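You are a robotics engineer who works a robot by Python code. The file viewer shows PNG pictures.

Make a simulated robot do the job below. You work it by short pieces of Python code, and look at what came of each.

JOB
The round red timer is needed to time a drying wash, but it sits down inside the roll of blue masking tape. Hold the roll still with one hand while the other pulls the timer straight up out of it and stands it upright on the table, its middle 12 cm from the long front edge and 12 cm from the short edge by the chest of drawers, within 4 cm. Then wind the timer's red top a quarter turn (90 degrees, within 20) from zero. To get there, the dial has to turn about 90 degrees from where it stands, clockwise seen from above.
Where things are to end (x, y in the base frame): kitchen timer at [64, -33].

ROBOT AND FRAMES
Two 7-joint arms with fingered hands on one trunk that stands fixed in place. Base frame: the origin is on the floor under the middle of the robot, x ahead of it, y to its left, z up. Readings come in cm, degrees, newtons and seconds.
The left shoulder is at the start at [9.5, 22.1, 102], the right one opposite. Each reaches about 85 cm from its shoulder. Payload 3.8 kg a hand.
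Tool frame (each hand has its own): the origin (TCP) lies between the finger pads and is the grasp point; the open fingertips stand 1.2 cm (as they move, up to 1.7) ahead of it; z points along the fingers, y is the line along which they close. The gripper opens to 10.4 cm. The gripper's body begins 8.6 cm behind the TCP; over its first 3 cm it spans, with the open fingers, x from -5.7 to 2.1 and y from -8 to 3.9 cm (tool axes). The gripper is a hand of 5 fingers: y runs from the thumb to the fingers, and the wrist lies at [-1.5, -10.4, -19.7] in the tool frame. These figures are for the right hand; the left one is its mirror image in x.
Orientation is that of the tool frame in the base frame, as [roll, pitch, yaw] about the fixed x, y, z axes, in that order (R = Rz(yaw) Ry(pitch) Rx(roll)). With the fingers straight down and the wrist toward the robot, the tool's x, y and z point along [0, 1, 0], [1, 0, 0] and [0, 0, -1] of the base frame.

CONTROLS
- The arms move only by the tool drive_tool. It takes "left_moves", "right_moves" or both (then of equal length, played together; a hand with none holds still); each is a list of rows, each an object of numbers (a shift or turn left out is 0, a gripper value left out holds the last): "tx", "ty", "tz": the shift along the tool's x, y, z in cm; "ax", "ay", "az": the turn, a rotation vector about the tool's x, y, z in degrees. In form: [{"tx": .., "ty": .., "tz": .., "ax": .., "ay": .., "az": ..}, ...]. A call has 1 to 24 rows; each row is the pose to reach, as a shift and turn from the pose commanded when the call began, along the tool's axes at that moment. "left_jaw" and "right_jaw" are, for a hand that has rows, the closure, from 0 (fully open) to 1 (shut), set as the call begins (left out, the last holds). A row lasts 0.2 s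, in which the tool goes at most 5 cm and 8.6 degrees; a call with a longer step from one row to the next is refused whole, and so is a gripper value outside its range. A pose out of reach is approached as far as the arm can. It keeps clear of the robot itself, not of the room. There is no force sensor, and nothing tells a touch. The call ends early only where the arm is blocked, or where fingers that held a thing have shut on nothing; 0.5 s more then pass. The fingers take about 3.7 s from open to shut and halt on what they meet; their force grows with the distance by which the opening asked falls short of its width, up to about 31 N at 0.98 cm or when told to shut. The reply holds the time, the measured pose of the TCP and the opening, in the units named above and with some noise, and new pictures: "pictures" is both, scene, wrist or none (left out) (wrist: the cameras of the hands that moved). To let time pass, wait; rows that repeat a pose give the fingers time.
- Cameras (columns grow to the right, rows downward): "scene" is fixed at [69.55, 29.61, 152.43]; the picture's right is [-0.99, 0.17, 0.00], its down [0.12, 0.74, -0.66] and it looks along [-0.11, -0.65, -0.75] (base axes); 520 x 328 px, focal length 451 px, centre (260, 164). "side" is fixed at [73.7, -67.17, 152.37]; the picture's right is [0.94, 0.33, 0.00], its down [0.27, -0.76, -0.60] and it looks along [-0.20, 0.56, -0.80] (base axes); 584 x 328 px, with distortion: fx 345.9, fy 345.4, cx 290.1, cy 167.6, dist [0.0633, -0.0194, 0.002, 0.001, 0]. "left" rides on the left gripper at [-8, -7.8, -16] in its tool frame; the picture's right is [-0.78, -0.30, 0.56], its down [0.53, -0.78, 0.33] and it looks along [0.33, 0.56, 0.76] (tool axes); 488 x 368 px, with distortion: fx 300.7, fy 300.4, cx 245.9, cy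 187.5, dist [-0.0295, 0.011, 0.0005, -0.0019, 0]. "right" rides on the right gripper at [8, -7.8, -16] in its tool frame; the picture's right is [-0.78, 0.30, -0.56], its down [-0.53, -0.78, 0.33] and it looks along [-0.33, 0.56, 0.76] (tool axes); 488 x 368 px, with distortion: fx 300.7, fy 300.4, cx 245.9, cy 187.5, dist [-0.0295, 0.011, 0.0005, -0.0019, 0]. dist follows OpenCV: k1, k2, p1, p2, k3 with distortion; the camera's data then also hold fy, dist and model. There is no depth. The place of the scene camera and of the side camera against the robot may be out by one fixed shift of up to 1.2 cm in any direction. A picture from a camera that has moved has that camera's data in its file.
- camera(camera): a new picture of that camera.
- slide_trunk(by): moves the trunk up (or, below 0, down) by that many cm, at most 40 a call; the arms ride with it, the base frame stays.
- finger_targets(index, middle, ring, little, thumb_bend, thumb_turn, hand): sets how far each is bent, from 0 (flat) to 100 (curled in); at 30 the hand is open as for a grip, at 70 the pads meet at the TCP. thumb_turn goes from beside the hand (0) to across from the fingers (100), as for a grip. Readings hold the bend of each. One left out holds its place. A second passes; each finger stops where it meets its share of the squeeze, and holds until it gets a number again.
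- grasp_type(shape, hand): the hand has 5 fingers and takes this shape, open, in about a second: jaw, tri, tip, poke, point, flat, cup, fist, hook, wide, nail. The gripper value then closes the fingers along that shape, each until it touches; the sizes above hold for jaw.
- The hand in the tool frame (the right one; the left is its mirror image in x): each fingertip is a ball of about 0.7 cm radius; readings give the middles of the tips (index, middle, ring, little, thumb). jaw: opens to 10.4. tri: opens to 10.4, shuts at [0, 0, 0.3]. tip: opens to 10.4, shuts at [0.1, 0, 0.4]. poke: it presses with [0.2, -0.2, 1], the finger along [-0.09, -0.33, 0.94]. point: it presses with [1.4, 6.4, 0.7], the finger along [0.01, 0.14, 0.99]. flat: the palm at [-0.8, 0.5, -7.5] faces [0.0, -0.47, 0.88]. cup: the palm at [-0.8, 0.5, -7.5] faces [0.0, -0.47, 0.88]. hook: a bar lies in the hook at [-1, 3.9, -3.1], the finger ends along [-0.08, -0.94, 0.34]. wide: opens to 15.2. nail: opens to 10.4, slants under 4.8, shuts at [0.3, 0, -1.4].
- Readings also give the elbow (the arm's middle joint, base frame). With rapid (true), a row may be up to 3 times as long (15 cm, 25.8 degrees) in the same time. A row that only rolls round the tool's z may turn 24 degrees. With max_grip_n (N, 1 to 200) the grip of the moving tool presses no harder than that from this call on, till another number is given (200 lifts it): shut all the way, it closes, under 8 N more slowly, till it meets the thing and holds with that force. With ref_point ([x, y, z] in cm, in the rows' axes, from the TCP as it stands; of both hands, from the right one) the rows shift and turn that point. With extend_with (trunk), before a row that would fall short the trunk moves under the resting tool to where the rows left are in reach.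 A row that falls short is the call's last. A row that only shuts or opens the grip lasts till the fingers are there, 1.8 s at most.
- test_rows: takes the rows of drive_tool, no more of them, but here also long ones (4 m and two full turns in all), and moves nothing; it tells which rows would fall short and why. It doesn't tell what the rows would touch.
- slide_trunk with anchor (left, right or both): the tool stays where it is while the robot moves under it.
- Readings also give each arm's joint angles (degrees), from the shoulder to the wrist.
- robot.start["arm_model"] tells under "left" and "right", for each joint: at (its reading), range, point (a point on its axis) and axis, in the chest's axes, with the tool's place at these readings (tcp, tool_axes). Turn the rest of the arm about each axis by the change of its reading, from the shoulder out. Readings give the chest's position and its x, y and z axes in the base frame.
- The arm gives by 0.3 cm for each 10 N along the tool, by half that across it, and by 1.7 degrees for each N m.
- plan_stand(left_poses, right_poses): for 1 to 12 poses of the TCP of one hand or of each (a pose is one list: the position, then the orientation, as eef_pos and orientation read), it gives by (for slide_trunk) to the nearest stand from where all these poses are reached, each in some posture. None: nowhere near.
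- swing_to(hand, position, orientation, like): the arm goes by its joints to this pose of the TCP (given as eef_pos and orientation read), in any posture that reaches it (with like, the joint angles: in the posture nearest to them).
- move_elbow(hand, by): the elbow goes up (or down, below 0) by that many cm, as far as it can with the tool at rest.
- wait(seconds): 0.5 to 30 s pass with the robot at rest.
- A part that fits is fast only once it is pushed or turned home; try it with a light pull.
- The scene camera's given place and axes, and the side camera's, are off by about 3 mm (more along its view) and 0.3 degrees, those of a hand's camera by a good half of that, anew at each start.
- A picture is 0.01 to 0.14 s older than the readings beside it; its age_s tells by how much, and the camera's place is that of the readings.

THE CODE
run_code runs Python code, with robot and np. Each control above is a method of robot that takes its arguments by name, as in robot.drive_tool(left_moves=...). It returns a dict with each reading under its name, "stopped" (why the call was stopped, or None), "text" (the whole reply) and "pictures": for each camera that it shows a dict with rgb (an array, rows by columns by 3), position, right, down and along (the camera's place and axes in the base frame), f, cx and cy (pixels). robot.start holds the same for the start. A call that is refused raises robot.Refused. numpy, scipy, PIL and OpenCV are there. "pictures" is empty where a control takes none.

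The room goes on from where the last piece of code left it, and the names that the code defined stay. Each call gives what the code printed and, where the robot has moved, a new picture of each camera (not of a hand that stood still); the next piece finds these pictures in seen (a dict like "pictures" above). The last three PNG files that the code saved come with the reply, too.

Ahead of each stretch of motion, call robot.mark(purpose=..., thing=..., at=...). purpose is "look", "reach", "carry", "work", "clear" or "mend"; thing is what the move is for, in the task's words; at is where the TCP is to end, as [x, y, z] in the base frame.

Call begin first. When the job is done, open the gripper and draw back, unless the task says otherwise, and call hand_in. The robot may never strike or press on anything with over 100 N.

Request:
begin()

```text
The code runs in /workdir/runs/start0.
time_s: 0.0
left_eef_pos: [46.51, 5.62, 100.79]
left_orientation: [180.0, 0.0, 90.1]
left_width: 10.4
left_shape: jaw
left_bend: [30.0, 30.0, 30.0, 30.0, 30.0, 97.0]
left_fingertips: [[-0.59, 5.77, 0.34], [1.08, 5.86, 0.37], [2.73, 6.0, -0.01], [4.26, 5.66, -1.93], [0.0, -5.91, 0.18]]
left_joint angles: [107.8, 32.2, -55.7, 121.6, 68.6, -115.2, 75.2]
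left_elbow: [35.19, 35.76, 103.78]
right_eef_pos: [41.89, -43.94, 100.53]
right_orientation: [-180.0, 0.1, 89.9]
right_width: 10.38
right_shape: jaw
right_bend: [30.0, 30.0, 30.0, 30.0, 30.0, 97.0]
right_fingertips: [[0.66, 5.77, 0.31], [-1.14, 5.9, 0.38], [-2.76, 5.91, 0.01], [-4.3, 5.7, -1.98], [0.0, -5.98, 0.2]]
right_joint angles: [63.5, 128.8, -31.1, 118.4, 119.6, -58.4, 5.8]
right_elbow: [-0.88, -45.67, 115.87]
trunk travel left (down, up): [-11.5, 34.1]
chest position: [5.66, 0.02, 103.12]
chest axes: [[0.9542, 0.0, -0.2991], [0.0, 1.0, 0.0001], [0.2991, -0.0001, 0.9542]]
at 0 s; pictures: scene, right, left, side
```

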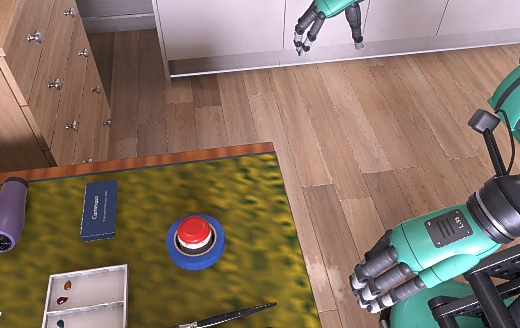

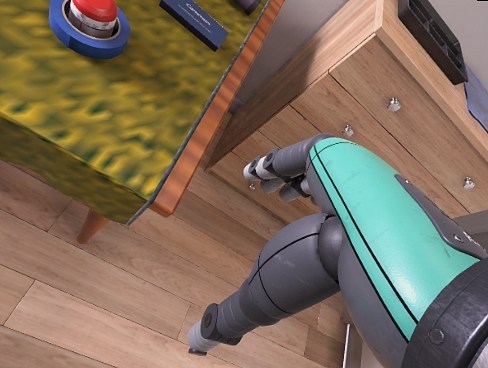

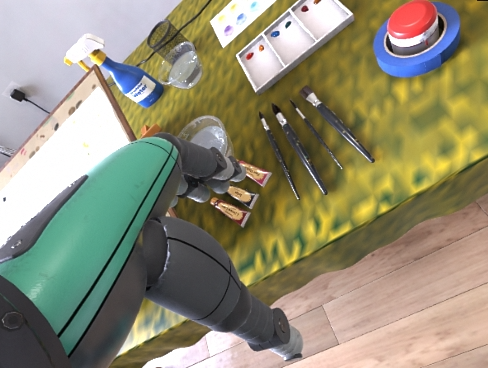

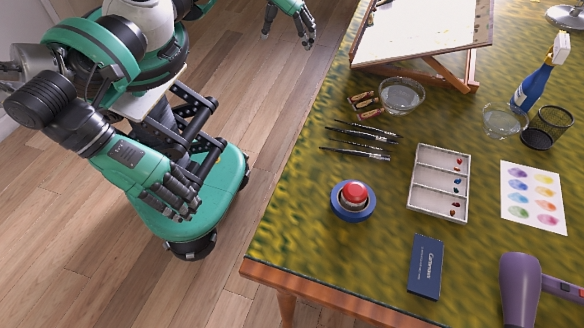

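```python
import numpy as np, cv2, json
from PIL import Image
S=robot.start
print(S.keys())
for k,v in S['pictures'].items():
    print(k,{a:(b if a!='rgb' else b.shape) for a,b in v.items()})
print(S['arm_model'])
def crop(p,x0,y0,x1,y1,s,name):
    im=Image.fromarray(p['rgb']).crop((x0,y0,x1,y1)).resize(((x1-x0)*s,(y1-y0)*s),Image.BICUBIC); im.save(name)
P=S['pictures']
crop(P['scene'],150,195,240,285,10,'a.png')
crop(P['side'],313,160,393,240,11,'b.png')
crop(P['left'],360,0,470,90,9,'c.png')
```

```text
dict_keys(['stopped', 'text', 'time_s', 'left_eef_pos', 'left_orientation', 'left_width', 'left_shape', 'left_bend', 'left_fingertips', 'left_joint angles', 'left_elbow', 'right_eef_pos', 'right_orientation', 'right_width', 'right_shape', 'right_bend', 'right_fingertips', 'right_joint angles', 'right_elbow', 'trunk travel left (down, up)', 'chest position', 'chest axes', 'pictures', 'arm_model'])
scene {'position': array([ 69.55,  29.61, 152.43]), 'right': array([-0.9863,  0.1651,  0.    ]), 'down': array([ 0.1238,  0.7397, -0.6615]), 'along': array([-0.1092, -0.6524, -0.75  ]), 'f': 450.6, 'cx': 260.0, 'cy': 164.0, 'age_s': 0.037, 'rgb': (328, 520, 3)}
right {'position': array([ 34.22, -35.94, 116.53]), 'right': array([ 0.2975, -0.7755,  0.5569]), 'down': array([-0.7768, -0.5357, -0.3311]), 'along': array([ 0.555 , -0.334 , -0.7617]), 'f': 300.7, 'cx': 245.9, 'cy': 187.5, 'fy': 300.4, 'dist': array([-0.0295,  0.011 ,  0.0005, -0.0019,  0.    ]), 'model': 'radial', 'age_s': 0.025, 'rgb': (368, 488, 3)}
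left {'position': array([ 38.59,  -2.19, 116.75]), 'right': array([-0.296 , -0.7749, -0.5585]), 'down': array([-0.7766,  0.5356, -0.3317]), 'along': array([ 0.5561,  0.3354, -0.7604]), 'f': 300.7, 'cx': 245.9, 'cy': 187.5, 'fy': 300.4, 'dist': array([-0.0295,  0.011 ,  0.0005, -0.0019,  0.    ]), 'model': 'radial', 'age_s': 0.04, 'rgb': (368, 488, 3)}
side {'position': array([ 73.7 , -67.17, 152.37]), 'right': array([0.9433, 0.332 , 0.    ]), 'down': array([ 0.2661, -0.756 , -0.5981]), 'along': array([-0.1986,  0.5642, -0.8014]), 'f': 345.9, 'cx': 290.1, 'cy': 167.6, 'fy': 345.4, 'dist': array([ 0.0633, -0.0194,  0.002 ,  0.001 ,  0.    ]), 'model': 'radial', 'age_s': 0.047, 'rgb': (328, 584, 3)}
{'left': {'at': [107.81, 32.24, -55.75, 121.59, 68.6, -115.17, 75.18], 'range': [[-66.0, 170.0], [-23.0, 147.0], [-147.0, 147.0], [2.0, 144.0], [-164.0, 164.0], [-115.0, 115.0], [-172.0, 172.0]], 'point': [[3.97, 15.22, 0.02], [3.97, 22.12, 0.02], [11.02, 26.79, 2.29], [28.21, 35.63, 9.56], [28.41, 26.71, 15.83], [23.7, 7.19, 25.55], [28.18, 7.19, 22.35]], 'axis': [[0.0, -1.0, 0.0001], [-0.3062, 0.0001, 0.952], [-0.8052, -0.5335, -0.2589], [0.5389, -0.4761, -0.6949], [0.211, 0.8749, -0.4358], [-0.5627, -0.2559, -0.7861], [-0.8131, 0.0, 0.5821]], 'slides': [False, False, False, False, False, False, False], 'tcp': [39.57, 5.69, 9.85], 'tool_axes': [[-0.0001, 1.0, -0.0001], [0.9542, 0.0001, 0.2991], [0.2991, -0.0001, -0.9542]]}, 'right': {'at': [63.48, 128.81, -31.08, 118.38, 119.61, -58.36, 5.76], 'range': [[-66.0, 170.0], [-23.0, 147.0], [-147.0, 147.0], [2.0, 144.0], [-164.0, 164.0], [-115.0, 115.0], [-172.0, 172.0]], 'point': [[3.97, -15.2, 0.02], [3.97, -22.1, 0.02], [-0.95, -28.93, 2.47], [-10.22, -45.81, 9.93], [-0.98, -47.4, 15.5], [19.53, -45.48, 24.05], [24.0, -45.48, 20.85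]], 'axis': [[0.0, -1.0, 0.0001], [-0.4463, -0.0001, -0.8949], [-0.5609, -0.7792, 0.2798], [-0.3668, 0.5369, 0.7598], [0.9196, 0.0858, 0.3834], [0.0589, -0.9949, 0.0813], [0.8131, 0.0006, -0.5822]], 'slides': [False, False, False, False, False, False, False], 'tcp': [35.39, -43.97, 8.35], 'tool_axes': [[-0.0005, 1.0, 0.0004], [0.9543, 0.0003, 0.299], [0.299, 0.0005, -0.9543]]}}
at 0 s; pictures: a.png, b.png, c.png
```

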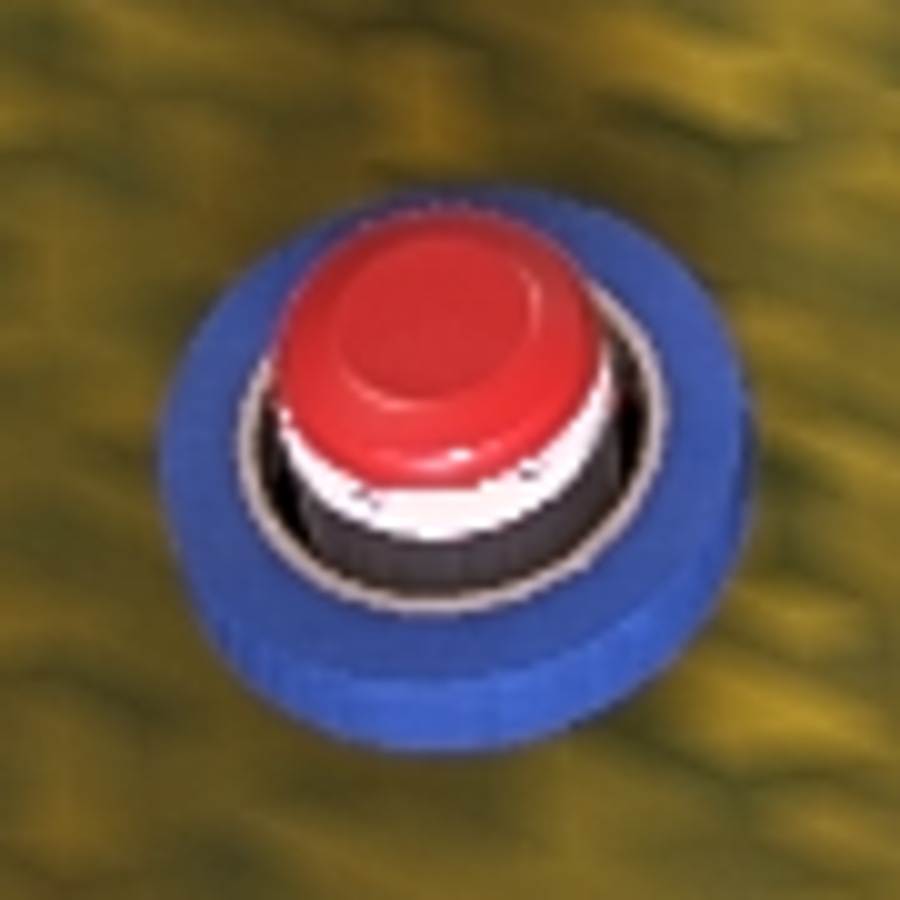

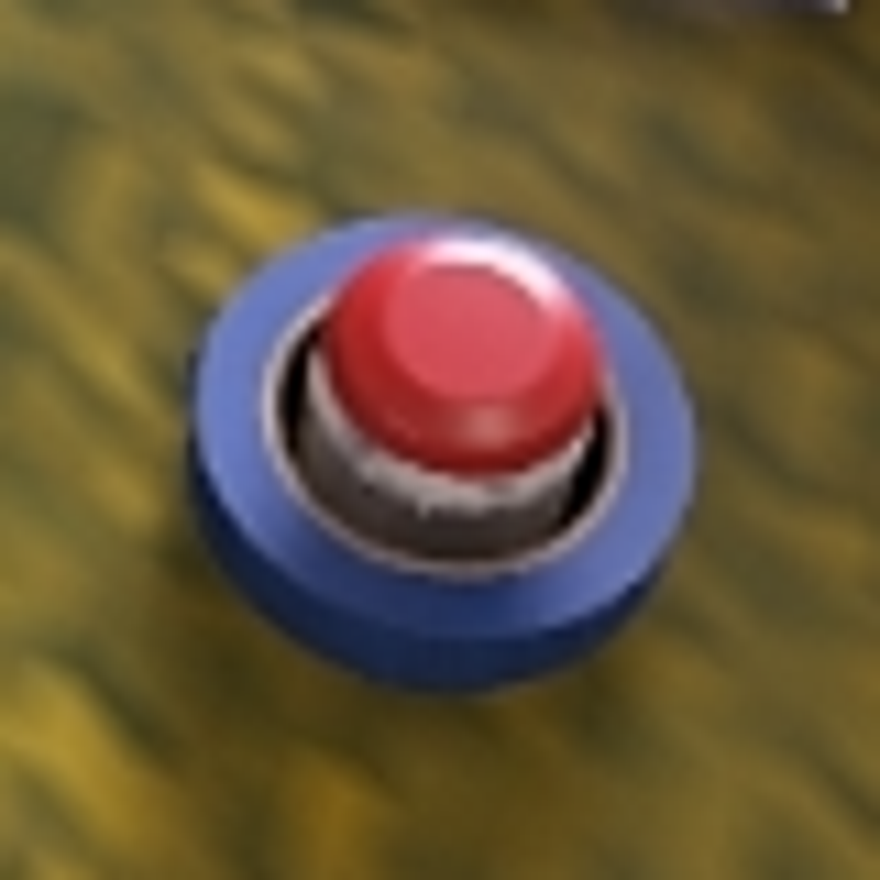

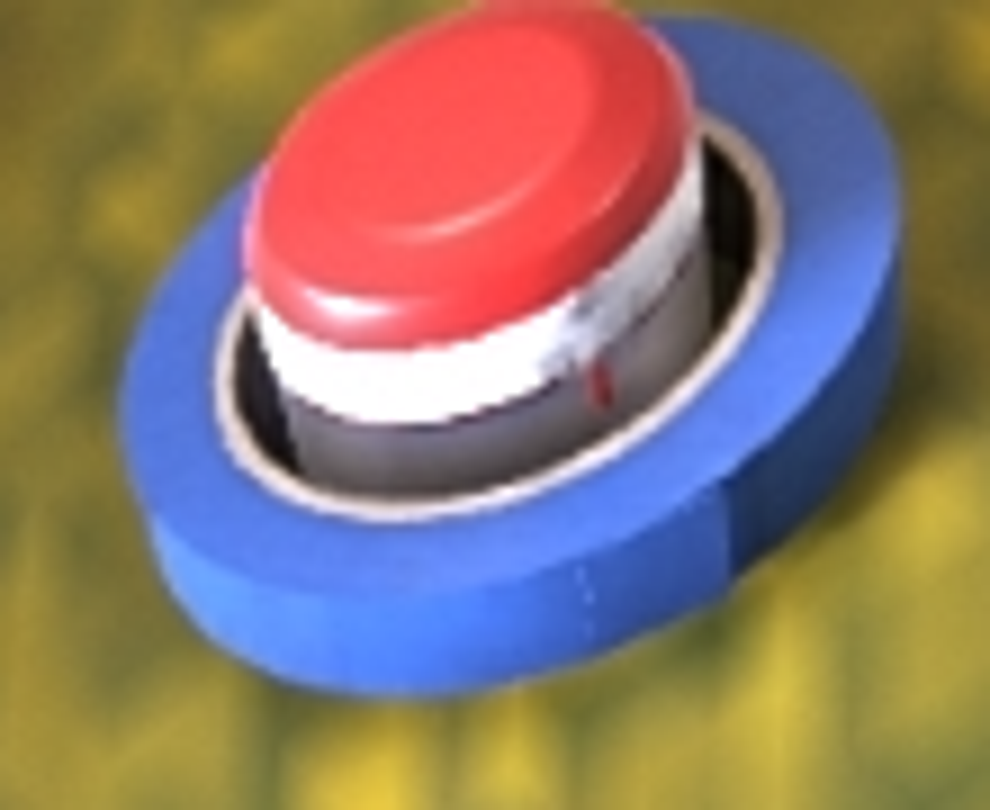

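```python
def K(p): return np.array([[p['f'],0,p['cx']],[0,p.get('fy',p['f']),p['cy']],[0,0,1.]])
def D(p): return np.array(p.get('dist',np.zeros(5)),float)
def Rc(p): return np.array([p['right'],p['down'],p['along']],float)
def ray(p,u,v):
    n=cv2.undistortPoints(np.array([[[u,v]]],float),K(p),D(p))[0,0]
    d=Rc(p).T@np.array([n[0],n[1],1]); return np.array(p['position'],float), d/np.linalg.norm(d)
def proj(p,X):
    X=np.atleast_2d(np.array(X,float)); c=(X-p['position'])@Rc(p).T
    uv,_=cv2.projectPoints(c,np.zeros(3),np.zeros(3),K(p),D(p)); return uv[:,0]
def tri(L):
    A=np.zeros((3,3));b=np.zeros(3);rs=[ray(*l) for l in L]
    for o,d in rs:
        M=np.eye(3)-np.outer(d,d);A+=M;b+=M@o
    X=np.linalg.solve(A,b)
    return X,[round(float(np.linalg.norm(np.cross(X-o,d))),2) for o,d in rs]
def onz(p,u,v,z):
    o,d=ray(p,u,v); return o+d*(z-o[2])/d[2]
print(tri([(P['scene'],150+43.5-.5,195+32-.5),(P['side'],313+46.2/1.1-.5,160+33/1.1-.5),(P['left'],360+450/9-.5,115/9-.5)]))
crop(P['right'],35,0,145,80,9,'a.png')
crop(P['right'],0,0,488,368,2,'b.png')
crop(P['side'],200,100,584,328,3,'c.png')
```

```text
(array([ 73.483905  , -18.71100837,  81.55033071]), [0.66, 0.44, 0.43])
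at 0 s; pictures: a.png, b.png, c.png
```

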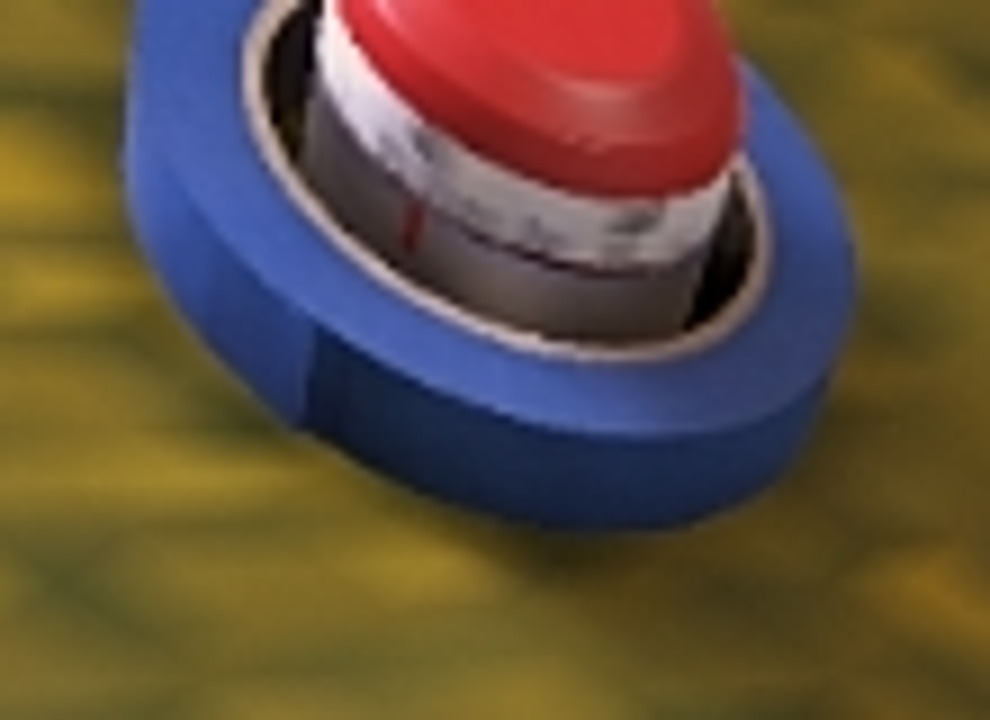

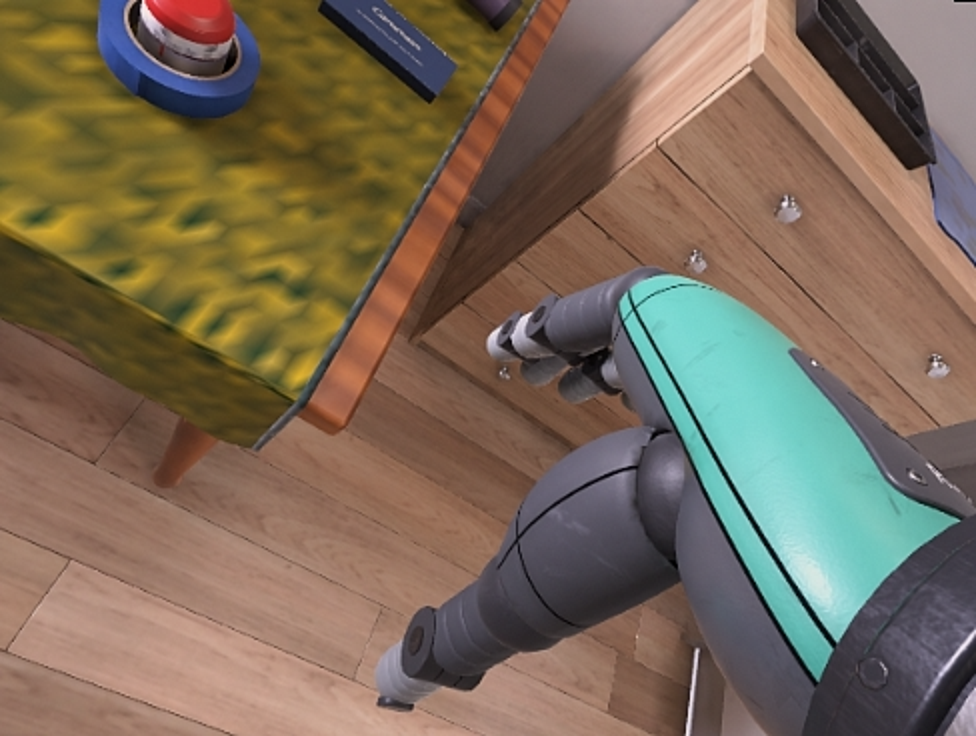

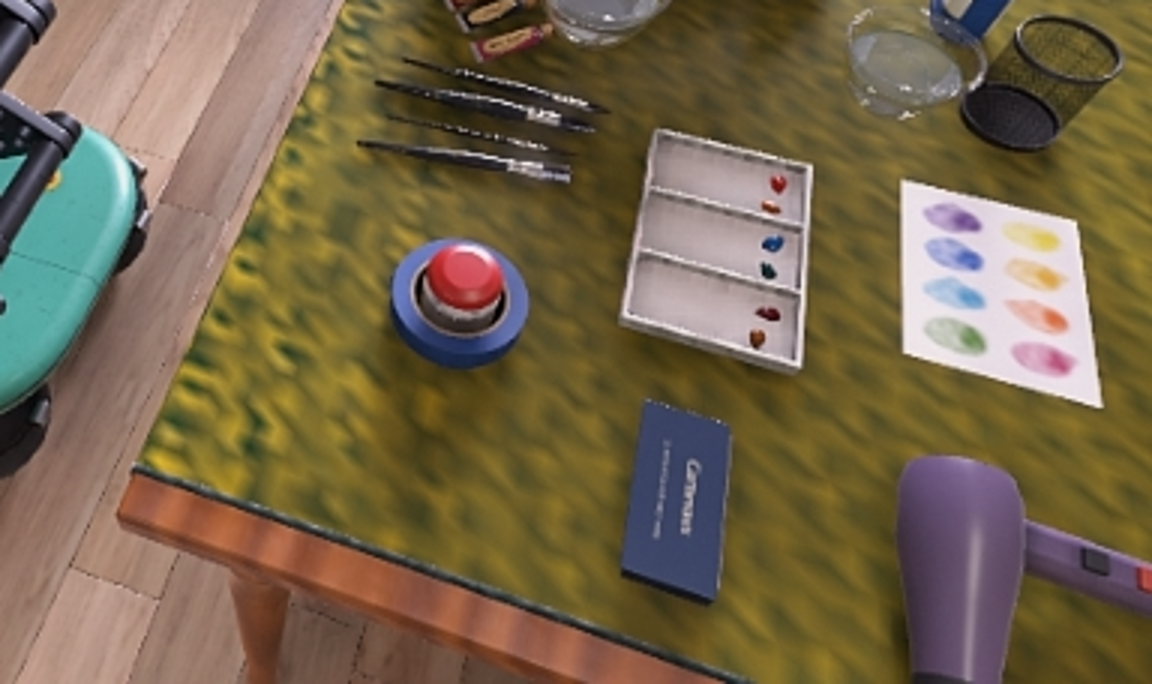

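```python
from scipy.optimize import least_squares
def cv(pts,x0,y0,s): return [(x0+u/s-.5,y0+v/s-.5) for u,v in pts]
obs={
'left':dict(rt=cv([(120,410),(150,510),(250,575),(400,595),(550,565),(720,480),(850,330),(900,210),(860,90),(760,25),(680,15),(240,180),(150,310)],360,0,9),
 rb=cv([(200,630),(300,685),(420,700),(580,665),(730,590),(850,460)],360,0,9),
 co=cv([(225,380),(270,470),(400,512),(520,490),(650,420),(750,310),(772,220),(740,150)],360,0,9),
 db=cv([(300,400),(400,428),(500,405),(600,350),(690,260)],360,0,9),
 wb=cv([(260,300),(310,340),(380,352),(480,335),(580,285),(660,205),(695,130)],360,0,9),
 tp=cv([(330,225),(400,238),(480,215),(540,175),(600,100),(570,30),(490,15)],360,0,9)),
'right':dict(rt=cv([(230,240),(320,320),(450,395),(620,438),(750,420),(840,340),(855,260),(810,140),(750,65)],35,0,9),
 rb=cv([(130,210),(200,330),(300,425),(450,500),(620,535),(740,505),(810,420)],35,0,9),
 co=cv([(252,60),(290,170),(390,260),(500,325),(620,357),(720,335),(763,250),(745,175)],35,0,9),
 db=cv([(330,110),(420,195),(520,248),(620,275),(700,255)],35,0,9),
 wb=cv([(335,20),(400,100),(500,165),(620,200),(720,175)],35,0,9),
 tp=cv([(480,30),(550,75),(620,82),(680,50)],35,0,9)),
'scene':dict(rt=cv([(160,450),(200,310),(320,215),(480,185),(640,230),(740,350),(740,490),(650,610),(440,680),(260,630)],150,195,10),
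 rb=cv([(270,700),(430,755),(600,715),(720,600)],150,195,10),
 co=cv([(245,440),(290,550),(430,607),(580,560),(655,430),(625,320)],150,195,10),
 db=cv([(310,490),(430,540),(540,505),(600,430)],150,195,10),
 wb=cv([(290,410),(350,470),(440,490),(540,450),(600,370)],150,195,10),
 tp=cv([(340,350),(400,405),(490,380),(538,300),(460,235)],150,195,10)),
'side':dict(rt=cv([(195,400),(250,280),(420,212),(600,275),(695,440),(630,570),(460,638),(280,570)],313,160,11),
 rb=cv([(230,590),(330,670),(450,695),(580,660)],313,160,11),
 co=cv([(270,400),(320,510),(460,570),(580,530),(622,440),(310,315)],313,160,11),
 db=cv([(330,430),(400,490),(480,510),(560,485)],313,160,11),
 wb=cv([(330,370),(390,450),(480,478),(570,440)],313,160,11),
 tp=cv([(385,315),(420,380),(480,397),(540,350),(450,265)],313,160,11))}
names=['rt','rb','co','db','wb','tp']
def res(x):
    cr=x[0:2];ct=x[2:4];Ro,Rco,Rt,Rtp=x[4:8];zt,zr,zd,zw,ztp=x[8:13];sh={'scene':x[13:16],'side':x[16:19],'left':x[19:22],'right':x[22:25]}
    M=dict(rt=(cr,Ro,zr),rb=(cr,Ro,zt),co=(cr,Rco,zr),db=(ct,Rt,zd),wb=(ct,Rt,zw),tp=(ct,Rtp,ztp))
    r=[]
    for c,o in obs.items():
        for n,pts in o.items():
            cc,R,z=M[n]
            for u,v in pts:
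                O,d=ray(P[c],u,v);O=O+sh[c];X=O+d*(z-O[2])/d[2]
                r.append((np.linalg.norm(X[:2]-cc)-R)/0.1)
    r+=list((sh['scene']-sh['side'])/0.7)+list((sh['scene']+sh['side'])/2/0.9)+list(sh['left']/0.2)+list(sh['right']/0.2)
    return np.array(r)
x0=np.r_[73.5,-18.7,73.5,-18.7,5.5,3.9,3.1,2,75,77.5,79,80,81.5,np.zeros(12)]
f=least_squares(res,x0);np.set_printoptions(precision=2,suppress=True,linewidth=160);print(f.x,np.std(f.fun))
```

```text
[ 73.04 -18.78  73.02 -18.77   5.6    3.94   3.09   1.88  74.86  77.45  78.43  80.02  81.11  -1.11  -0.39  -1.13  -0.22  -0.13  -0.95   0.11  -0.    -0.25
  -0.08   0.02   0.3 ] 0.8580017899794432
at 0 s; pictures: none, as the robot has not moved
```

```python
from scipy.spatial.transform import Rotation as Ro
SH={'scene':f.x[13:16].copy(),'side':f.x[16:19].copy()}
def fix(p,n):
    q=dict(p); q['position']=np.array(p['position'])+SH.get(n,0); return q
def pose(r,h): return np.array(r[h+'_eef_pos'],float),Ro.from_euler('xyz',r[h+'_orientation'],degrees=True).as_matrix()
def overlay(p,pts,box,s,name,col=(255,0,0)):
    x0,y0,x1,y1=box
    im=np.array(Image.fromarray(p['rgb']).crop(box).resize(((x1-x0)*s,(y1-y0)*s),Image.BICUBIC))
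    if len(pts):
        for u,v in proj(p,pts):
            if abs(u)<1e4 and abs(v)<1e4: cv2.circle(im,(int((u+.5-x0)*s),int((v+.5-y0)*s)),2,col,-1)
    Image.fromarray(im).save(name)
pr,Rr=pose(S,'right');pl,Rl=pose(S,'left')
tr=np.array(S['right_fingertips']+[[0,0,0],[-1.5,-10.4,-19.7],[8,-7.8,-16],[-.8,.5,-7.5]])
tl=tr*[-1,1,1]
overlay(fix(P['side'],'side'),pr+tr@Rr.T,(0,40,230,240),5,'a.png')
overlay(fix(P['scene'],'scene'),pl+tl@Rl.T,(330,90,520,328),4,'b.png')
overlay(fix(P['scene'],'scene'),pr+tr@Rr.T,(280,0,380,70),9,'c.png')
sd=fix(P['side'],'side')
for n,(u,v) in dict(brush_a=(358,144),brush_b=(570,178),pal1=(620,325),pal2=(800,373),pal3=(655,135),box1=(645,405),box2=(622,575),corner=(135,467),edge=(345,0),edge2=(750,680)).items():
    print(n,onz(sd,200+u/3-.5,100+v/3-.5,75))
```

```text
brush_a [59.94 -3.92 75.  ]
brush_b [79.71 -1.37 75.  ]
pal1 [ 86.27 -15.71  75.  ]
pal2 [100.35 -15.35  75.  ]
pal3 [86.4   6.55 75.  ]
box1 [ 89.13 -22.43  75.  ]
box2 [ 89.2  -36.44  75.  ]
corner [ 52.99 -40.79  75.  ]
edge [52.84 15.01 75.  ]
edge2 [ 98.08 -40.46  75.  ]
at 0 s; pictures: a.png, b.png, c.png
```

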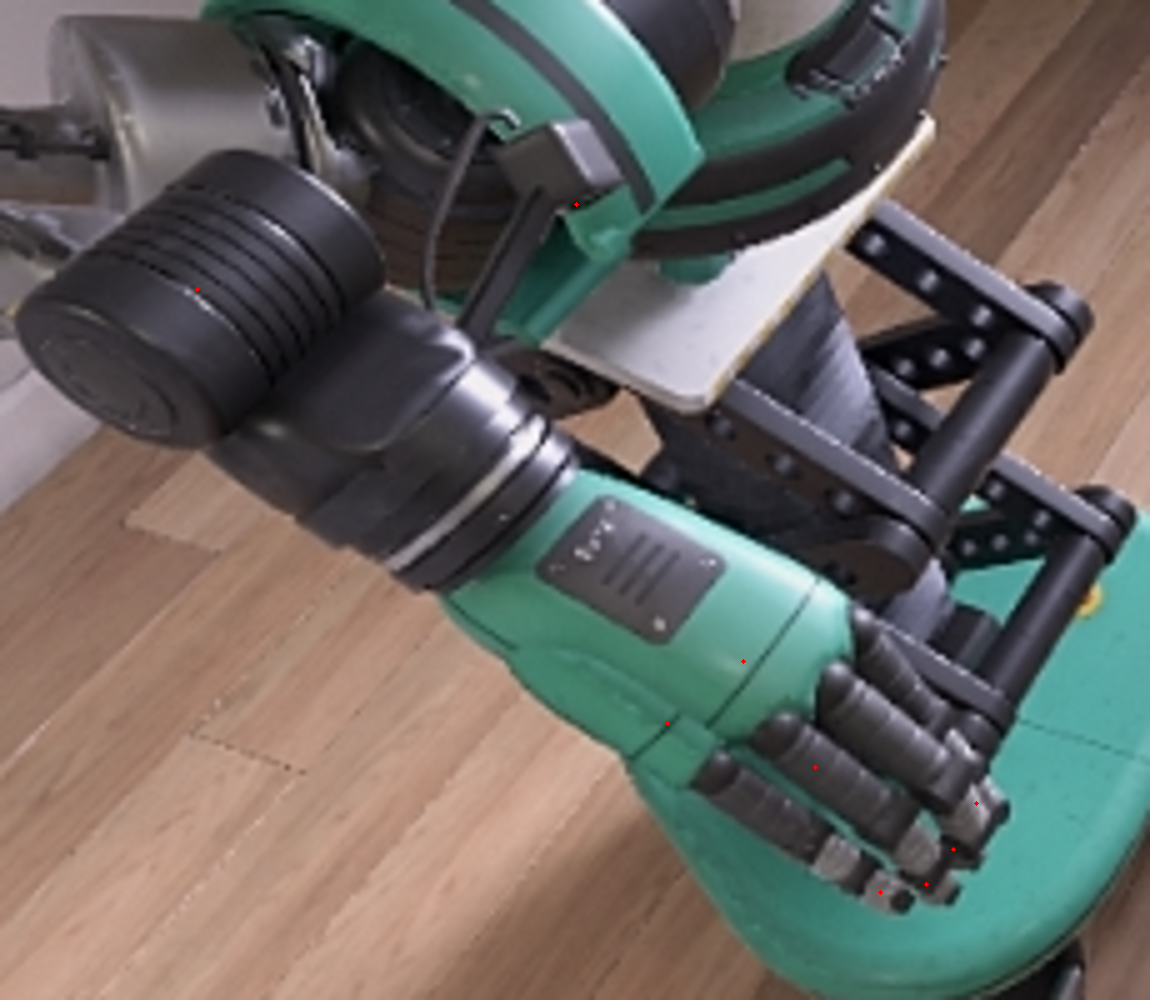

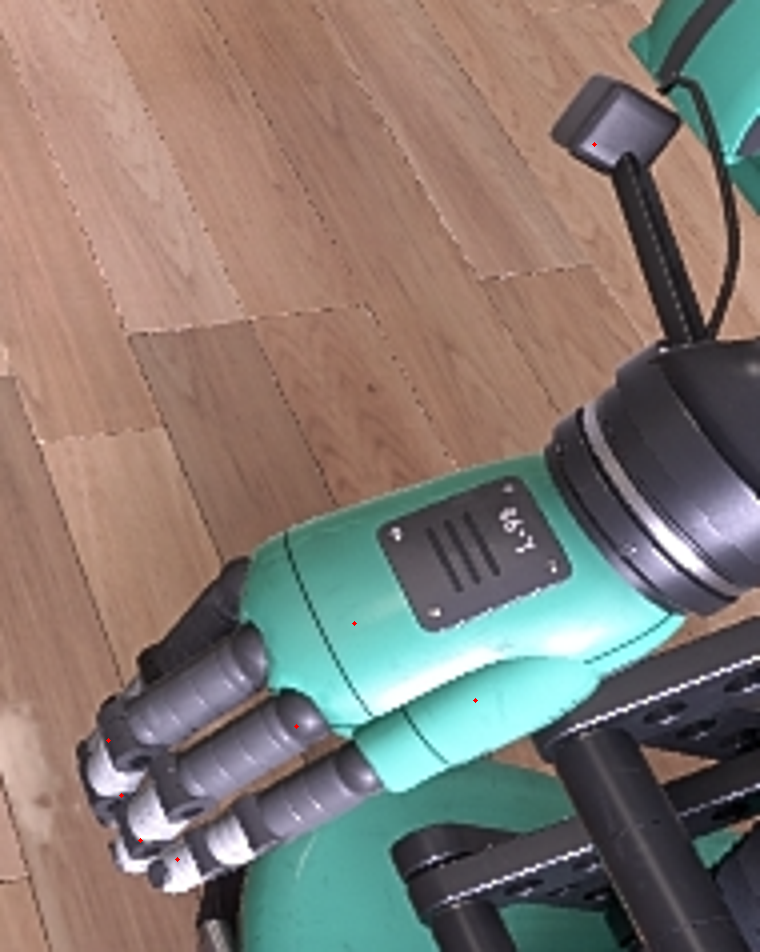

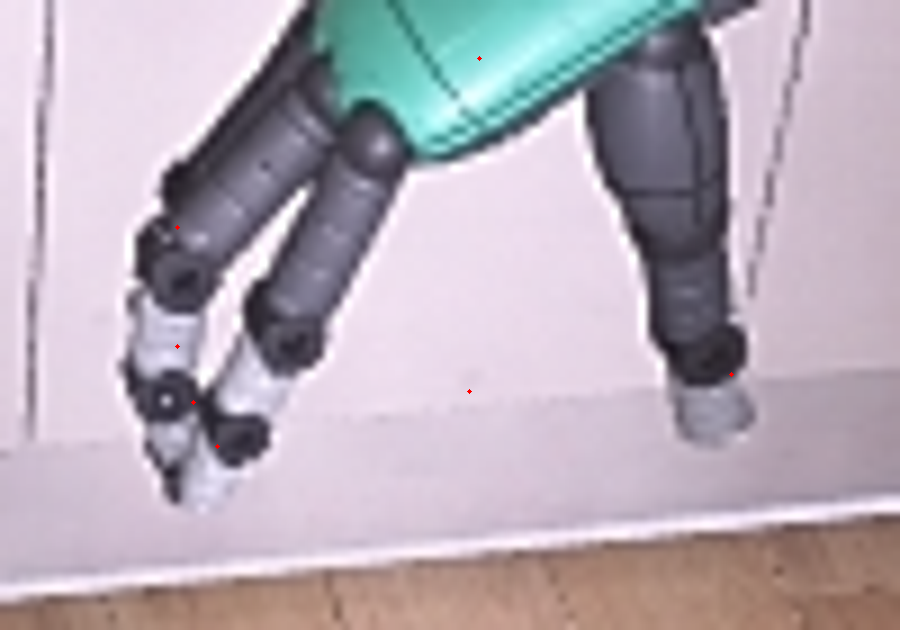

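```python
def totool(p,pos,R,mirror=False):
    q=dict(p); M=np.diag([-1,1,1.]) if mirror else np.eye(3)
    q['position']=M@R.T@(np.array(p['position'])-pos)
    for k in ('right','down','along'): q[k]=M@R.T@np.array(p[k])
    return q
# refine fixed-camera shifts with fingertips
tips={'scene':[(pr+Rr@tr[4],(280+715/9-.5,415/9-.5)),(pr+Rr@tr[0],(280+205/9-.5,483/9-.5)),(pl+Rl@tl[3],(330+175/4-.5,90+872/4-.5)),(pl+Rl@tl[2],(330+133/4-.5,90+852/4-.5))],
      'side':[(pr+Rr@tr[3],(888/5-.5,40+893/5-.5)),(pr+Rr@tr[2],(937/5-.5,40+885/5-.5))]}
def res2(x):
    r=list(res(x)); sh={'scene':x[13:16],'side':x[16:19]}
    for c,L in tips.items():
        for X,uv in L: r+=list((proj(P[c],X-sh[c])[0]-uv)/0.7)
    return np.array(r)
f2=least_squares(res2,f.x);print(f2.x,f2.fun[-12:])
SH={'scene':f2.x[13:16].copy(),'side':f2.x[16:19].copy()}
cR=totool(P['right'],pr,Rr);cS=totool(fix(P['scene'],'scene'),pr,Rr);cD=totool(fix(P['side'],'side'),pr,Rr);cSL=totool(fix(P['scene'],'scene'),pl,Rl,True)
def s9(u,v):return (cS,280+u/9-.5,v/9-.5)
def r2(u,v):return (cR,u/2-.5,v/2-.5)
def d5(u,v):return (cD,u/5-.5,40+v/5-.5)
def l4(u,v):return (cSL,330+u/4-.5,90+v/4-.5)
for n,L in dict(iM=[s9(370,145),r2(640,305),d5(865,635)],iP=[s9(285,325),r2(548,325)],iD=[s9(232,430),r2(512,337)],iT=[s9(205,483),r2(503,343)],
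  tB=[s9(655,60),r2(650,490)],tM=[s9(685,250),r2(515,585)],tI=[s9(700,350),r2(440,650)],tT=[s9(715,415),r2(402,680)],
  mM=[d5(835,685),l4(245,655)],mP=[d5(950,780),l4(125,735)],rM=[d5(780,735),l4(300,720)],rP=[d5(895,820),l4(170,790)],lM=[d5(715,775),l4(355,770)],lP=[d5(815,845),l4(255,828)],base=[d5(500,530),l4(620,540)],cam=[d5(555,165),l4(615,125)]).items(): print(n,*tri(L))
```

```text
[ 72.98 -19.    72.95 -19.     5.6    3.94   3.08   1.88  75.27  77.85  78.83  80.41  81.5   -1.19  -0.39  -0.36  -0.29  -0.36  -0.55   0.14  -0.27   0.04
   0.02  -0.14   0.51] [ 1.06 -1.64  1.03 -0.99 -1.89  0.04  0.21  0.2   0.44 -0.01 -0.59 -0.08]
iM [ 1.18  3.08 -7.52] [0.19, 0.2, 0.12]
iP [ 1.18  4.48 -3.45] [0.21, 0.21]
iD [ 1.06  5.39 -0.9 ] [0.2, 0.2]
iT [0.83 5.9  0.43] [0.08, 0.08]
tB [ 1.29 -2.61 -9.02] [0.09, 0.09]
tM [ 0.89 -3.91 -4.62] [0.22, 0.22]
tI [ 0.3  -5.08 -1.5 ] [0.02, 0.02]
tT [ 0.09 -5.82  0.39] [0.01, 0.01]
mM [-1.03  3.62 -8.02] [0.06, 0.06]
mP [-0.5   5.99 -3.14] [0.02, 0.02]
rM [-2.73  2.5  -7.13] [0.06, 0.06]
rP [-2.76  5.55 -3.95] [0.01, 0.01]
lM [-4.8   1.97 -7.88] [0.04, 0.04]
lP [-4.14  3.45 -3.58] [0.05, 0.05]
base [ -2.28  -4.52 -13.44] [0.07, 0.07]
cam [  7.77  -7.95 -17.78] [0.05, 0.05]
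at 0 s; pictures: none, as the robot has not moved
```

```python
def Rdown(psi,tilt=0,pitch=0):
    # tool y heads to psi, z down; tilt about tool y, pitch about tool x
    R0=np.array([[0,1,0],[1,0,0],[0,0,-1.]]).T
    return Ro.from_euler('z',psi,degrees=True).as_matrix()@R0@Ro.from_euler('XY',[pitch,tilt],degrees=True).as_matrix()
def seg(a,b,ra,rb,n=6):
    t=np.linspace(0,1,n)[:,None]; return np.c_[np.array(a)*(1-t)+np.array(b)*t,ra*(1-t)+rb*t]
def hand(w,left=False,flat=()):
    h=w/2+.7;k=(h-5.9)
    parts={}
    F={'i':((1.2,3,-7.5),(1.1,4.5+.45*k,-3.4),(.6,h,.4)),'m':((-1,3.3,-7.8),(-1,6.3+.35*k,-3.8),(-1.1,h,.5)),'r':((-2.9,2.7,-7.4),(-2.8,5.9+.35*k,-4.1),(-2.8,h,.1)),'l':((-4.8,2,-7.9),(-4.4,4.4+.35*k,-5),(-4.3,h-.2,-1.8))}
    FL={'m':((-1,3.3,-7.8),(-1,7,-5.6),(-1.1,10.6,-3)),'r':((-2.9,2.7,-7.4),(-2.8,6.6,-5.6),(-2.8,10.2,-3.3)),'l':((-4.8,2,-7.9),(-4.5,5,-6.3),(-4.4,8,-4.6))}
    for n,(M,Pp,T) in F.items():
        if n in flat: M,Pp,T=FL[n]
        parts[n]=np.r_[seg(M,Pp,.95,.9),seg(Pp,T,.9,.7)]
    parts['t']=np.r_[seg((.8,-2.6,-9),(.5,-3.9-.45*k,-4.6),1.6,1.3),seg((.5,-3.9-.45*k,-4.6),(0,-h,.3),1.1,.7)]
    parts['palm']=np.r_[seg((.6,1.8,-8.7),(0,-3.5,-12.2),1.8,1.9),seg((-1.7,1.8,-8.8),(-1.6,-3.5,-12.3),2,2.4),seg((-4.2,1,-9),(-3.4,-3.5,-12.3),1.6,1.9)]
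    parts['wr']=np.r_[seg((-1.6,-5.5,-13.5),(-1.5,-10.4,-19.7),4,5)]
    parts['cam']=np.r_[[[7.9,-8,-17.3,2.5]],seg((7.9,-8,-17.3),(1,-7,-15),.7,.7)]
    if left: parts={n:p*[-1,1,1,1] for n,p in parts.items()}
    return parts
def place(parts,p,R): return {n:np.c_[p+q[:,:3]@R.T,q[:,3]] for n,q in parts.items()}
def clear(A,B):
    best=(99,)
    for a,p in A.items():
        for b,q in B.items():
            d=(np.linalg.norm(p[:,None,:3]-q[None,:,:3],axis=2)-p[:,None,3]-q[None,:,3]).min()
            if d<best[0]:best=(round(d,2),a,b)
    return best
C=np.array([73.0,-18.9]);ZT=75.1
def leftpose(psi,th,d,z,pitch=0):
    R=Rdown(psi,-th,pitch); a=np.radians(psi+90)
    return np.r_[C+d*np.array([np.cos(a),np.sin(a)]),z],R
for th in (40,50,58):
  for d in (2,2.8):
    for psiL in (0,):
      p,R=leftpose(psiL,th,d,77.0);w=2*np.sqrt(6.3**2-d*d)-1.4
      L=place(hand(w,True,('r','l')),p,R)
      low={n:round((q[:,2]-q[:,3]).min()-ZT,2) for n,q in L.items()}
      tc=min((np.linalg.norm(q[:,:2]-C,axis=1)-q[:,3]-3.1).min() for q in L.values())
      wr=p+R@[1.5,-10.4,-19.7]
      print(th,d,psiL,'low',low,'timer',round(tc,2),'wrist',wr,round(np.linalg.norm(wr-[9.5,22.1,102]),1))
      for psiR in (20,30,40,50,65):
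        print('    ',psiR,[clear(L,place(hand(ww),np.r_[C,80+dz],Rdown(psiR))) for ww,dz in((8,0),(8,3),(6.2,0))])
```

```text
40 2 0 low {'i': np.float64(1.28), 'm': np.float64(0.11), 'r': np.float64(1.93), 'l': np.float64(1.9), 't': np.float64(0.97), 'palm': np.float64(4.49), 'wr': np.float64(7.21), 'cam': np.float64(13.33)} timer 1.63 wrist [62.6  -3.09 91.13] 59.8
     20 [(np.float64(-1.2), 'cam', 'cam'), (np.float64(0.75), 'i', 'i'), (np.float64(-1.2), 'cam', 'cam')]
     30 [(np.float64(-0.59), 'i', 'i'), (np.float64(0.19), 'i', 'i'), (np.float64(0.21), 'i', 'i')]
     40 [(np.float64(-0.64), 'i', 'm'), (np.float64(-0.13), 'i', 'i'), (np.float64(-0.08), 'i', 'm')]
     50 [(np.float64(-1.05), 'i', 'm'), (np.float64(-0.2), 'i', 'i'), (np.float64(-0.46), 'i', 'm')]
     65 [(np.float64(-1.19), 'i', 'r'), (np.float64(-0.35), 'i', 'm'), (np.float64(-0.75), 'i', 'm')]
40 2.8 0 low {'i': np.float64(1.28), 'm': np.float64(0.11), 'r': np.float64(1.93), 'l': np.float64(1.9), 't': np.float64(0.97), 'palm': np.float64(4.49), 'wr': np.float64(7.21), 'cam': np.float64(13.33)} timer 1.99 wrist [62.6  -2.29 91.13] 59.4
     20 [(np.float64(-0.65), 'cam', 'cam'), (np.float64(1.3), 'cam', 'cam'), (np.float64(-0.65), 'cam', 'cam')]
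     30 [(np.float64(-0.34), 'i', 'i'), (np.float64(0.84), 'i', 'i'), (np.float64(0.55), 'i', 'i')]
     40 [(np.float64(-0.15), 'i', 'm'), (np.float64(0.44), 'i', 'i'), (np.float64(0.55), 'i', 'm')]
     50 [(np.float64(-0.52), 'i', 'm'), (np.float64(0.37), 'i', 'i'), (np.float64(0.1), 'i', 'm')]
     65 [(np.float64(-0.86), 'i', 'r'), (np.float64(0.23), 'i', 'm'), (np.float64(-0.2), 'i', 'm')]
50 2 0 low {'i': np.float64(1.4), 'm': np.float64(0.04), 'r': np.float64(1.18), 'l': np.float64(0.79), 't': np.float64(1.01), 'palm': np.float64(2.87), 'wr': np.float64(5.35), 'cam': np.float64(11.61)} timer 1.93 wrist [62.6  -0.84 88.51] 59.4
     20 [(np.float64(-0.2), 'i', 'i'), (np.float64(1.49), 'i', 'i'), (np.float64(0.55), 'i', 'i')]
     30 [(np.float64(-0.38), 'i', 'i'), (np.float64(1.04), 'i', 'i'), (np.float64(0.51), 'i', 'i')]
     40 [(np.float64(-0.31), 'i', 'm'), (np.float64(0.71), 'i', 'i'), (np.float64(0.42), 'i', 'm')]
     50 [(np.float64(-0.61), 'i', 'm'), (np.float64(0.63), 'i', 'i'), (np.float64(0.14), 'i', 'm')]
     65 [(np.float64(-0.95), 'i', 'r'), (np.float64(0.52), 'i', 'm'), (np.float64(-0.18), 'i', 'r')]
50 2.8 0 low {'i': np.float64(1.4), 'm': np.float64(0.04), 'r': np.float64(1.18), 'l': np.float64(0.79), 't': np.float64(1.01), 'palm': np.float64(2.87), 'wr': np.float64(5.35), 'cam': np.float64(11.61)} timer 2.15 wrist [62.6  -0.04 88.51] 59.1
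     20 [(np.float64(0.26), 'i', 'i'), (np.float64(2.01), 'i', 'i'), (np.float64(0.94), 'i', 'i')]
     30 [(np.float64(0.02), 'i', 'i'), (np.float64(1.58), 'i', 'i'), (np.float64(0.85), 'i', 'i')]
     40 [(np.float64(0.03), 'i', 'i'), (np.float64(1.27), 'i', 'i'), (np.float64(0.91), 'i', 'i')]
     50 [(np.float64(-0.1), 'i', 'm'), (np.float64(1.14), 'i', 'i'), (np.float64(0.63), 'i', 'm')]
     65 [(np.float64(-0.37), 'i', 'r'), (np.float64(1.06), 'i', 'm'), (np.float64(0.36), 'i', 'r')]
58 2 0 low {'i': np.float64(1.5), 'm': np.float64(0.0), 'r': np.float64(0.57), 'l': np.float64(-0.09), 't': np.float64(1.04), 'palm': np.float64(1.51), 'wr': np.float64(3.7), 'cam': np.float64(10.0)} timer 2.07 wrist [62.6   0.6  86.17] 59.4
     20 [(np.float64(0.03), 'i', 'i'), (np.float64(1.98), 'i', 'i'), (np.float64(0.79), 'i', 'i')]
     30 [(np.float64(-0.17), 'i', 'i'), (np.float64(1.63), 'i', 'i'), (np.float64(0.71), 'i', 'i')]
     40 [(np.float64(-0.08), 'i', 'm'), (np.float64(1.4), 'i', 'i'), (np.float64(0.73), 'i', 'm')]
     50 [(np.float64(-0.28), 'i', 'm'), (np.float64(1.3), 'i', 'i'), (np.float64(0.52), 'i', 'm')]
     65 [(np.float64(-0.6), 'i', 'r'), (np.float64(1.18), 'i', 'm'), (np.float64(0.17), 'i', 'r')]
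58 2.8 0 low {'i': np.float64(1.5), 'm': np.float64(0.0), 'r': np.float64(0.57), 'l': np.float64(-0.09), 't': np.float64(1.04), 'palm': np.float64(1.51), 'wr': np.float64(3.7), 'cam': np.float64(10.0)} timer 2.21 wrist [62.6   1.4  86.17] 59.1
     20 [(np.float64(0.51), 'i', 'i'), (np.float64(2.5), 'i', 'i'), (np.float64(1.17), 'i', 'i')]
     30 [(np.float64(0.23), 'i', 'i'), (np.float64(2.08), 'i', 'i'), (np.float64(1.04), 'i', 'i')]
     40 [(np.float64(0.23), 'i', 'i'), (np.float64(1.84), 'i', 'i'), (np.float64(1.12), 'i', 'i')]
     50 [(np.float64(0.11), 'i', 'm'), (np.float64(1.77), 'i', 'i'), (np.float64(0.94), 'i', 'm')]
     65 [(np.float64(-0.06), 'i', 'r'), (np.float64(1.64), 'i', 'm'), (np.float64(0.62), 'i', 'r')]
at 0 s; pictures: none, as the robot has not moved
```

```python
out=[]
for th in (42,50):
  for d in (2.2,2.8):
    p,R=leftpose(10,th,d,77.1);w=2*np.sqrt(6.3**2-d*d)-1.4
    L=place(hand(w,True,('r','l')),p,R)
    for tR in (0,10,15,20):
      print(th,d,'tiltR',tR)
      for psiR in (-10,0,10,20,30):
        H=place(hand(8),np.r_[C,80.2],Rdown(psiR,tR))
        a=clear({k:v for k,v in L.items() if k not in('cam','wr')},H);b=clear({k:v for k,v in L.items() if k in('cam','wr')},H)
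        print('   ',psiR,float(a[0]),a[1:],float(b[0]),b[1:],end=';')
      print()
print(Rdown(0,20)[:,2],Rdown(0,-50)[:,2])
```

```text
42 2.2 tiltR 0
    -10 0.61 ('t', 't') -0.49 ('cam', 'cam');    0 1.23 ('t', 't') -2.01 ('cam', 'cam');    10 0.81 ('i', 'i') -2.74 ('cam', 'cam');    20 0.12 ('i', 'i') -2.01 ('cam', 'cam');    30 -0.36 ('i', 'i') -0.49 ('cam', 'cam');
42 2.2 tiltR 10
    -10 0.56 ('t', 't') -0.97 ('cam', 'cam');    0 1.19 ('t', 't') -1.06 ('cam', 'cam');    10 0.79 ('i', 'i') -0.4 ('cam', 'cam');    20 0.13 ('i', 'i') 0.74 ('cam', 'cam');    30 -0.39 ('i', 'i') 2.11 ('cam', 'cam');
42 2.2 tiltR 15
    -10 0.54 ('t', 't') -0.41 ('cam', 'cam');    0 1.17 ('t', 't') 0.09 ('cam', 'cam');    10 0.79 ('i', 'i') 1.03 ('cam', 'cam');    20 0.14 ('i', 'i') 2.23 ('cam', 'cam');    30 -0.39 ('i', 'i') 3.55 ('cam', 'cam');
42 2.2 tiltR 20
    -10 0.53 ('t', 't') 0.52 ('cam', 'cam');    0 1.16 ('t', 't') 1.39 ('cam', 'cam');    10 0.79 ('i', 'i') 2.5 ('cam', 'cam');    20 0.16 ('i', 'i') 3.74 ('cam', 'cam');    30 -0.39 ('i', 'i') 5.02 ('cam', 'cam');
42 2.8 tiltR 0
    -10 1.07 ('t', 't') -0.76 ('cam', 'cam');    0 1.73 ('t', 't') -2.21 ('cam', 'cam');    10 1.26 ('i', 'i') -2.66 ('cam', 'cam');    20 0.61 ('i', 'i') -1.66 ('cam', 'cam');    30 0.04 ('i', 'i') -0.04 ('cam', 'cam');
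42 2.8 tiltR 10
    -10 1.04 ('t', 't') -0.82 ('cam', 'cam');    0 1.68 ('t', 't') -0.75 ('cam', 'cam');    10 1.27 ('i', 'i') 0.02 ('cam', 'cam');    20 0.6 ('i', 'i') 1.23 ('cam', 'cam');    30 0.06 ('i', 'i') 2.63 ('cam', 'cam');
42 2.8 tiltR 15
    -10 1.02 ('t', 't') -0.09 ('cam', 'cam');    0 1.66 ('t', 't') 0.51 ('cam', 'cam');    10 1.28 ('i', 'i') 1.51 ('cam', 'cam');    20 0.6 ('i', 'i') 2.75 ('cam', 'cam');    30 0.08 ('i', 'i') 4.09 ('cam', 'cam');
42 2.8 tiltR 20
    -10 1.01 ('t', 't') 0.94 ('cam', 'cam');    0 1.65 ('t', 't') 1.87 ('cam', 'cam');    10 1.3 ('i', 'i') 3.02 ('cam', 'cam');    20 0.61 ('i', 'i') 4.28 ('cam', 'cam');    30 0.09 ('i', 'i') 5.58 ('cam', 'cam');
50 2.2 tiltR 0
    -10 0.89 ('t', 't') -0.46 ('cam', 'cam');    0 1.46 ('t', 't') -1.24 ('cam', 'cam');    10 0.98 ('i', 'i') -0.93 ('cam', 'cam');    20 0.4 ('i', 'i') 0.28 ('cam', 'cam');    30 -0.05 ('i', 'i') 1.91 ('cam', 'cam');
50 2.2 tiltR 10
    -10 0.86 ('t', 't') 0.76 ('cam', 'cam');    0 1.42 ('t', 't') 1.17 ('cam', 'cam');    10 1.0 ('i', 'i') 2.08 ('cam', 'cam');    20 0.4 ('i', 'i') 3.32 ('cam', 'cam');    30 -0.04 ('i', 'i') 4.72 ('cam', 'cam');
50 2.2 tiltR 15
    -10 0.85 ('t', 't') 1.8 ('cam', 'cam');    0 1.4 ('t', 't') 2.55 ('cam', 'cam');    10 1.02 ('i', 'i') 3.61 ('cam', 'cam');    20 0.41 ('i', 'i') 4.85 ('cam', 'cam');    30 -0.05 ('i', 'i') 6.19 ('cam', 'cam');
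50 2.2 tiltR 20
    -10 0.84 ('t', 't') 2.97 ('cam', 'cam');    0 1.39 ('t', 't') 3.96 ('cam', 'cam');    10 1.04 ('i', 'i') 5.13 ('cam', 'cam');    20 0.43 ('i', 'i') 6.38 ('cam', 'cam');    30 -0.04 ('i', 'i') 7.67 ('cam', 'cam');
50 2.8 tiltR 0
    -10 1.3 ('t', 't') -0.39 ('cam', 'cam');    0 1.93 ('t', 't') -1.01 ('cam', 'cam');    10 1.44 ('i', 'i') -0.54 ('cam', 'cam');    20 0.81 ('i', 'i') 0.74 ('cam', 'cam');    30 0.3 ('i', 'i') 2.41 ('cam', 'cam');
50 2.8 tiltR 10
    -10 1.27 ('t', 't') 1.11 ('cam', 'cam');    0 1.89 ('t', 't') 1.6 ('cam', 'cam');    10 1.44 ('i', 'i') 2.57 ('cam', 'cam');    20 0.84 ('i', 'i') 3.83 ('cam', 'cam');    30 0.32 ('i', 'i') 5.26 ('cam', 'cam');
50 2.8 tiltR 15
    -10 1.25 ('t', 't') 2.22 ('cam', 'cam');    0 1.88 ('t', 't') 3.02 ('cam', 'cam');    10 1.45 ('i', 'i') 4.12 ('cam', 'cam');    20 0.86 ('i', 'i') 5.38 ('cam', 'cam');    30 0.33 ('i', 'i') 6.74 ('cam', 'cam');
50 2.8 tiltR 20
    -10 1.24 ('t', 't') 3.45 ('cam', 'cam');    0 1.87 ('t', 't') 4.47 ('cam', 'cam');    10 1.47 ('i', 'i') 5.65 ('cam', 'cam');    20 0.89 ('i', 'i') 6.93 ('cam', 'cam');    30 0.36 ('i', 'i') 8.23 ('cam', 'cam');
[ 0.    0.34 -0.94] [ 0.   -0.77 -0.64]
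at 0 s; pictures: none, as the robot has not moved
```

```python
from scipy.spatial.transform import Slerp
from scipy.interpolate import CubicSpline, PchipInterpolator
CMD={'left':pose(S,'left'),'right':pose(S,'right')}
def row(base,p,R):
    p0,R0=base;t=R0.T@(np.array(p)-p0);a=Ro.from_matrix(R0.T@R).as_rotvec(degrees=True)
    return dict(zip(('tx','ty','tz','ax','ay','az'),[float(x) for x in np.r_[t,a]]))
def rows(h,poses): return [row(CMD[h],*q) for q in poses]
def path(h,wps,n,ease=True):
    W=[CMD[h]]+list(wps);ps=np.array([w[0] for w in W]);Rs=Ro.from_matrix([w[1] for w in W])
    dl=[max(np.linalg.norm(ps[i+1]-ps[i]),np.degrees((Rs[i].inv()*Rs[i+1]).magnitude())*.5,1e-3) for i in range(len(W)-1)]
    s=np.r_[0,np.cumsum(dl)];s/=s[-1];t=np.arange(1,n+1)/n
    if ease:t=.4*t+.6*(3*t*t-2*t**3)
    t=np.clip(t,0,1)
    return list(zip(PchipInterpolator(s,ps)(t),Slerp(s,Rs)(t).as_matrix()))
def brief(r,hs=('left','right')):
    print('t',r['time_s'],'stopped',r['stopped'],'chest',r.get('chest position'))
    for h in hs:
        p,R=pose(r,h)
        print(h,p,r[h+'_orientation'],'err',p-CMD[h][0],Ro.from_matrix(R@CMD[h][1].T).as_rotvec(degrees=True),'w',r[h+'_width'],'bend',r[h+'_bend'],'\n  q',r[h+'_joint angles'],'elbow',r[h+'_elbow'],'\n  tips',r[h+'_fingertips'],'\n  world',(p+np.array(r[h+'_fingertips'])@R.T).round(2).tolist())
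def drive(left=None,right=None,**kw):
    a={}
    if left:a['left_moves']=rows('left',left)
    if right:a['right_moves']=rows('right',right)
    r=robot.drive_tool(**a,**kw)
    for h,q in(('left',left),('right',right)):
        if q: CMD[h]=q[-1] if not r['stopped'] else pose(r,h)
    if r['stopped']:print(r['text'])
    return r
LG=leftpose(10,50,2.5,77.1)
LP=(LG[0]-5*LG[1][:,2]+[0,0,2.5],LG[1])
RG=(np.r_[C,80.1],Rdown(8,12));RP=(RG[0]+[-1,-2.5,8],RG[1])
T=np.array([64.,-33])
print(LG[0],LP[0])
print(robot.test_rows(left_moves=rows('left',[LP,LG,LG]),right_moves=rows('right',[RP,RP,RG]))['text'])
print(robot.test_rows(right_moves=rows('right',[RP,RG,(RG[0]+[0,0,6],RG[1]),(np.r_[T,86],RG[1]),(np.r_[T,80.1],RG[1]),(np.r_[T,80],Rdown(50)),(np.r_[T,80],Rdown(5)),(np.r_[T,80],Rdown(-45))]))['text'])
print(clear(place(hand(13,True,('r','l')),*LP),place(hand(10),*RP)))
```

```text
[ 72.57 -16.44  77.1 ] [ 71.9  -12.67  82.81]
every row is in reach
left fingertips at the last pose, as now bent (base frame): [[78.2, -16.0, 77.3], [78.2, -15.0, 75.9], [78.0, -13.6, 74.9], [77.3, -11.3, 75.0], [66.6, -17.6, 76.9]]
right fingertips at the last pose, as now bent (base frame): [[78.7, -17.4, 80.0], [79.0, -19.0, 79.5], [79.3, -20.7, 79.6], [79.3, -22.6, 81.1], [67.2, -19.6, 80.0]]
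every row is in reach
right fingertips at the last pose, as now bent (base frame): [[68.6, -36.6, 79.7], [67.5, -37.9, 79.6], [66.3, -39.1, 80.0], [65.1, -40.0, 81.9], [59.9, -28.8, 79.8]]
(np.float64(7.93), 'i', 'i')
at 0 s; pictures: scene, side
```

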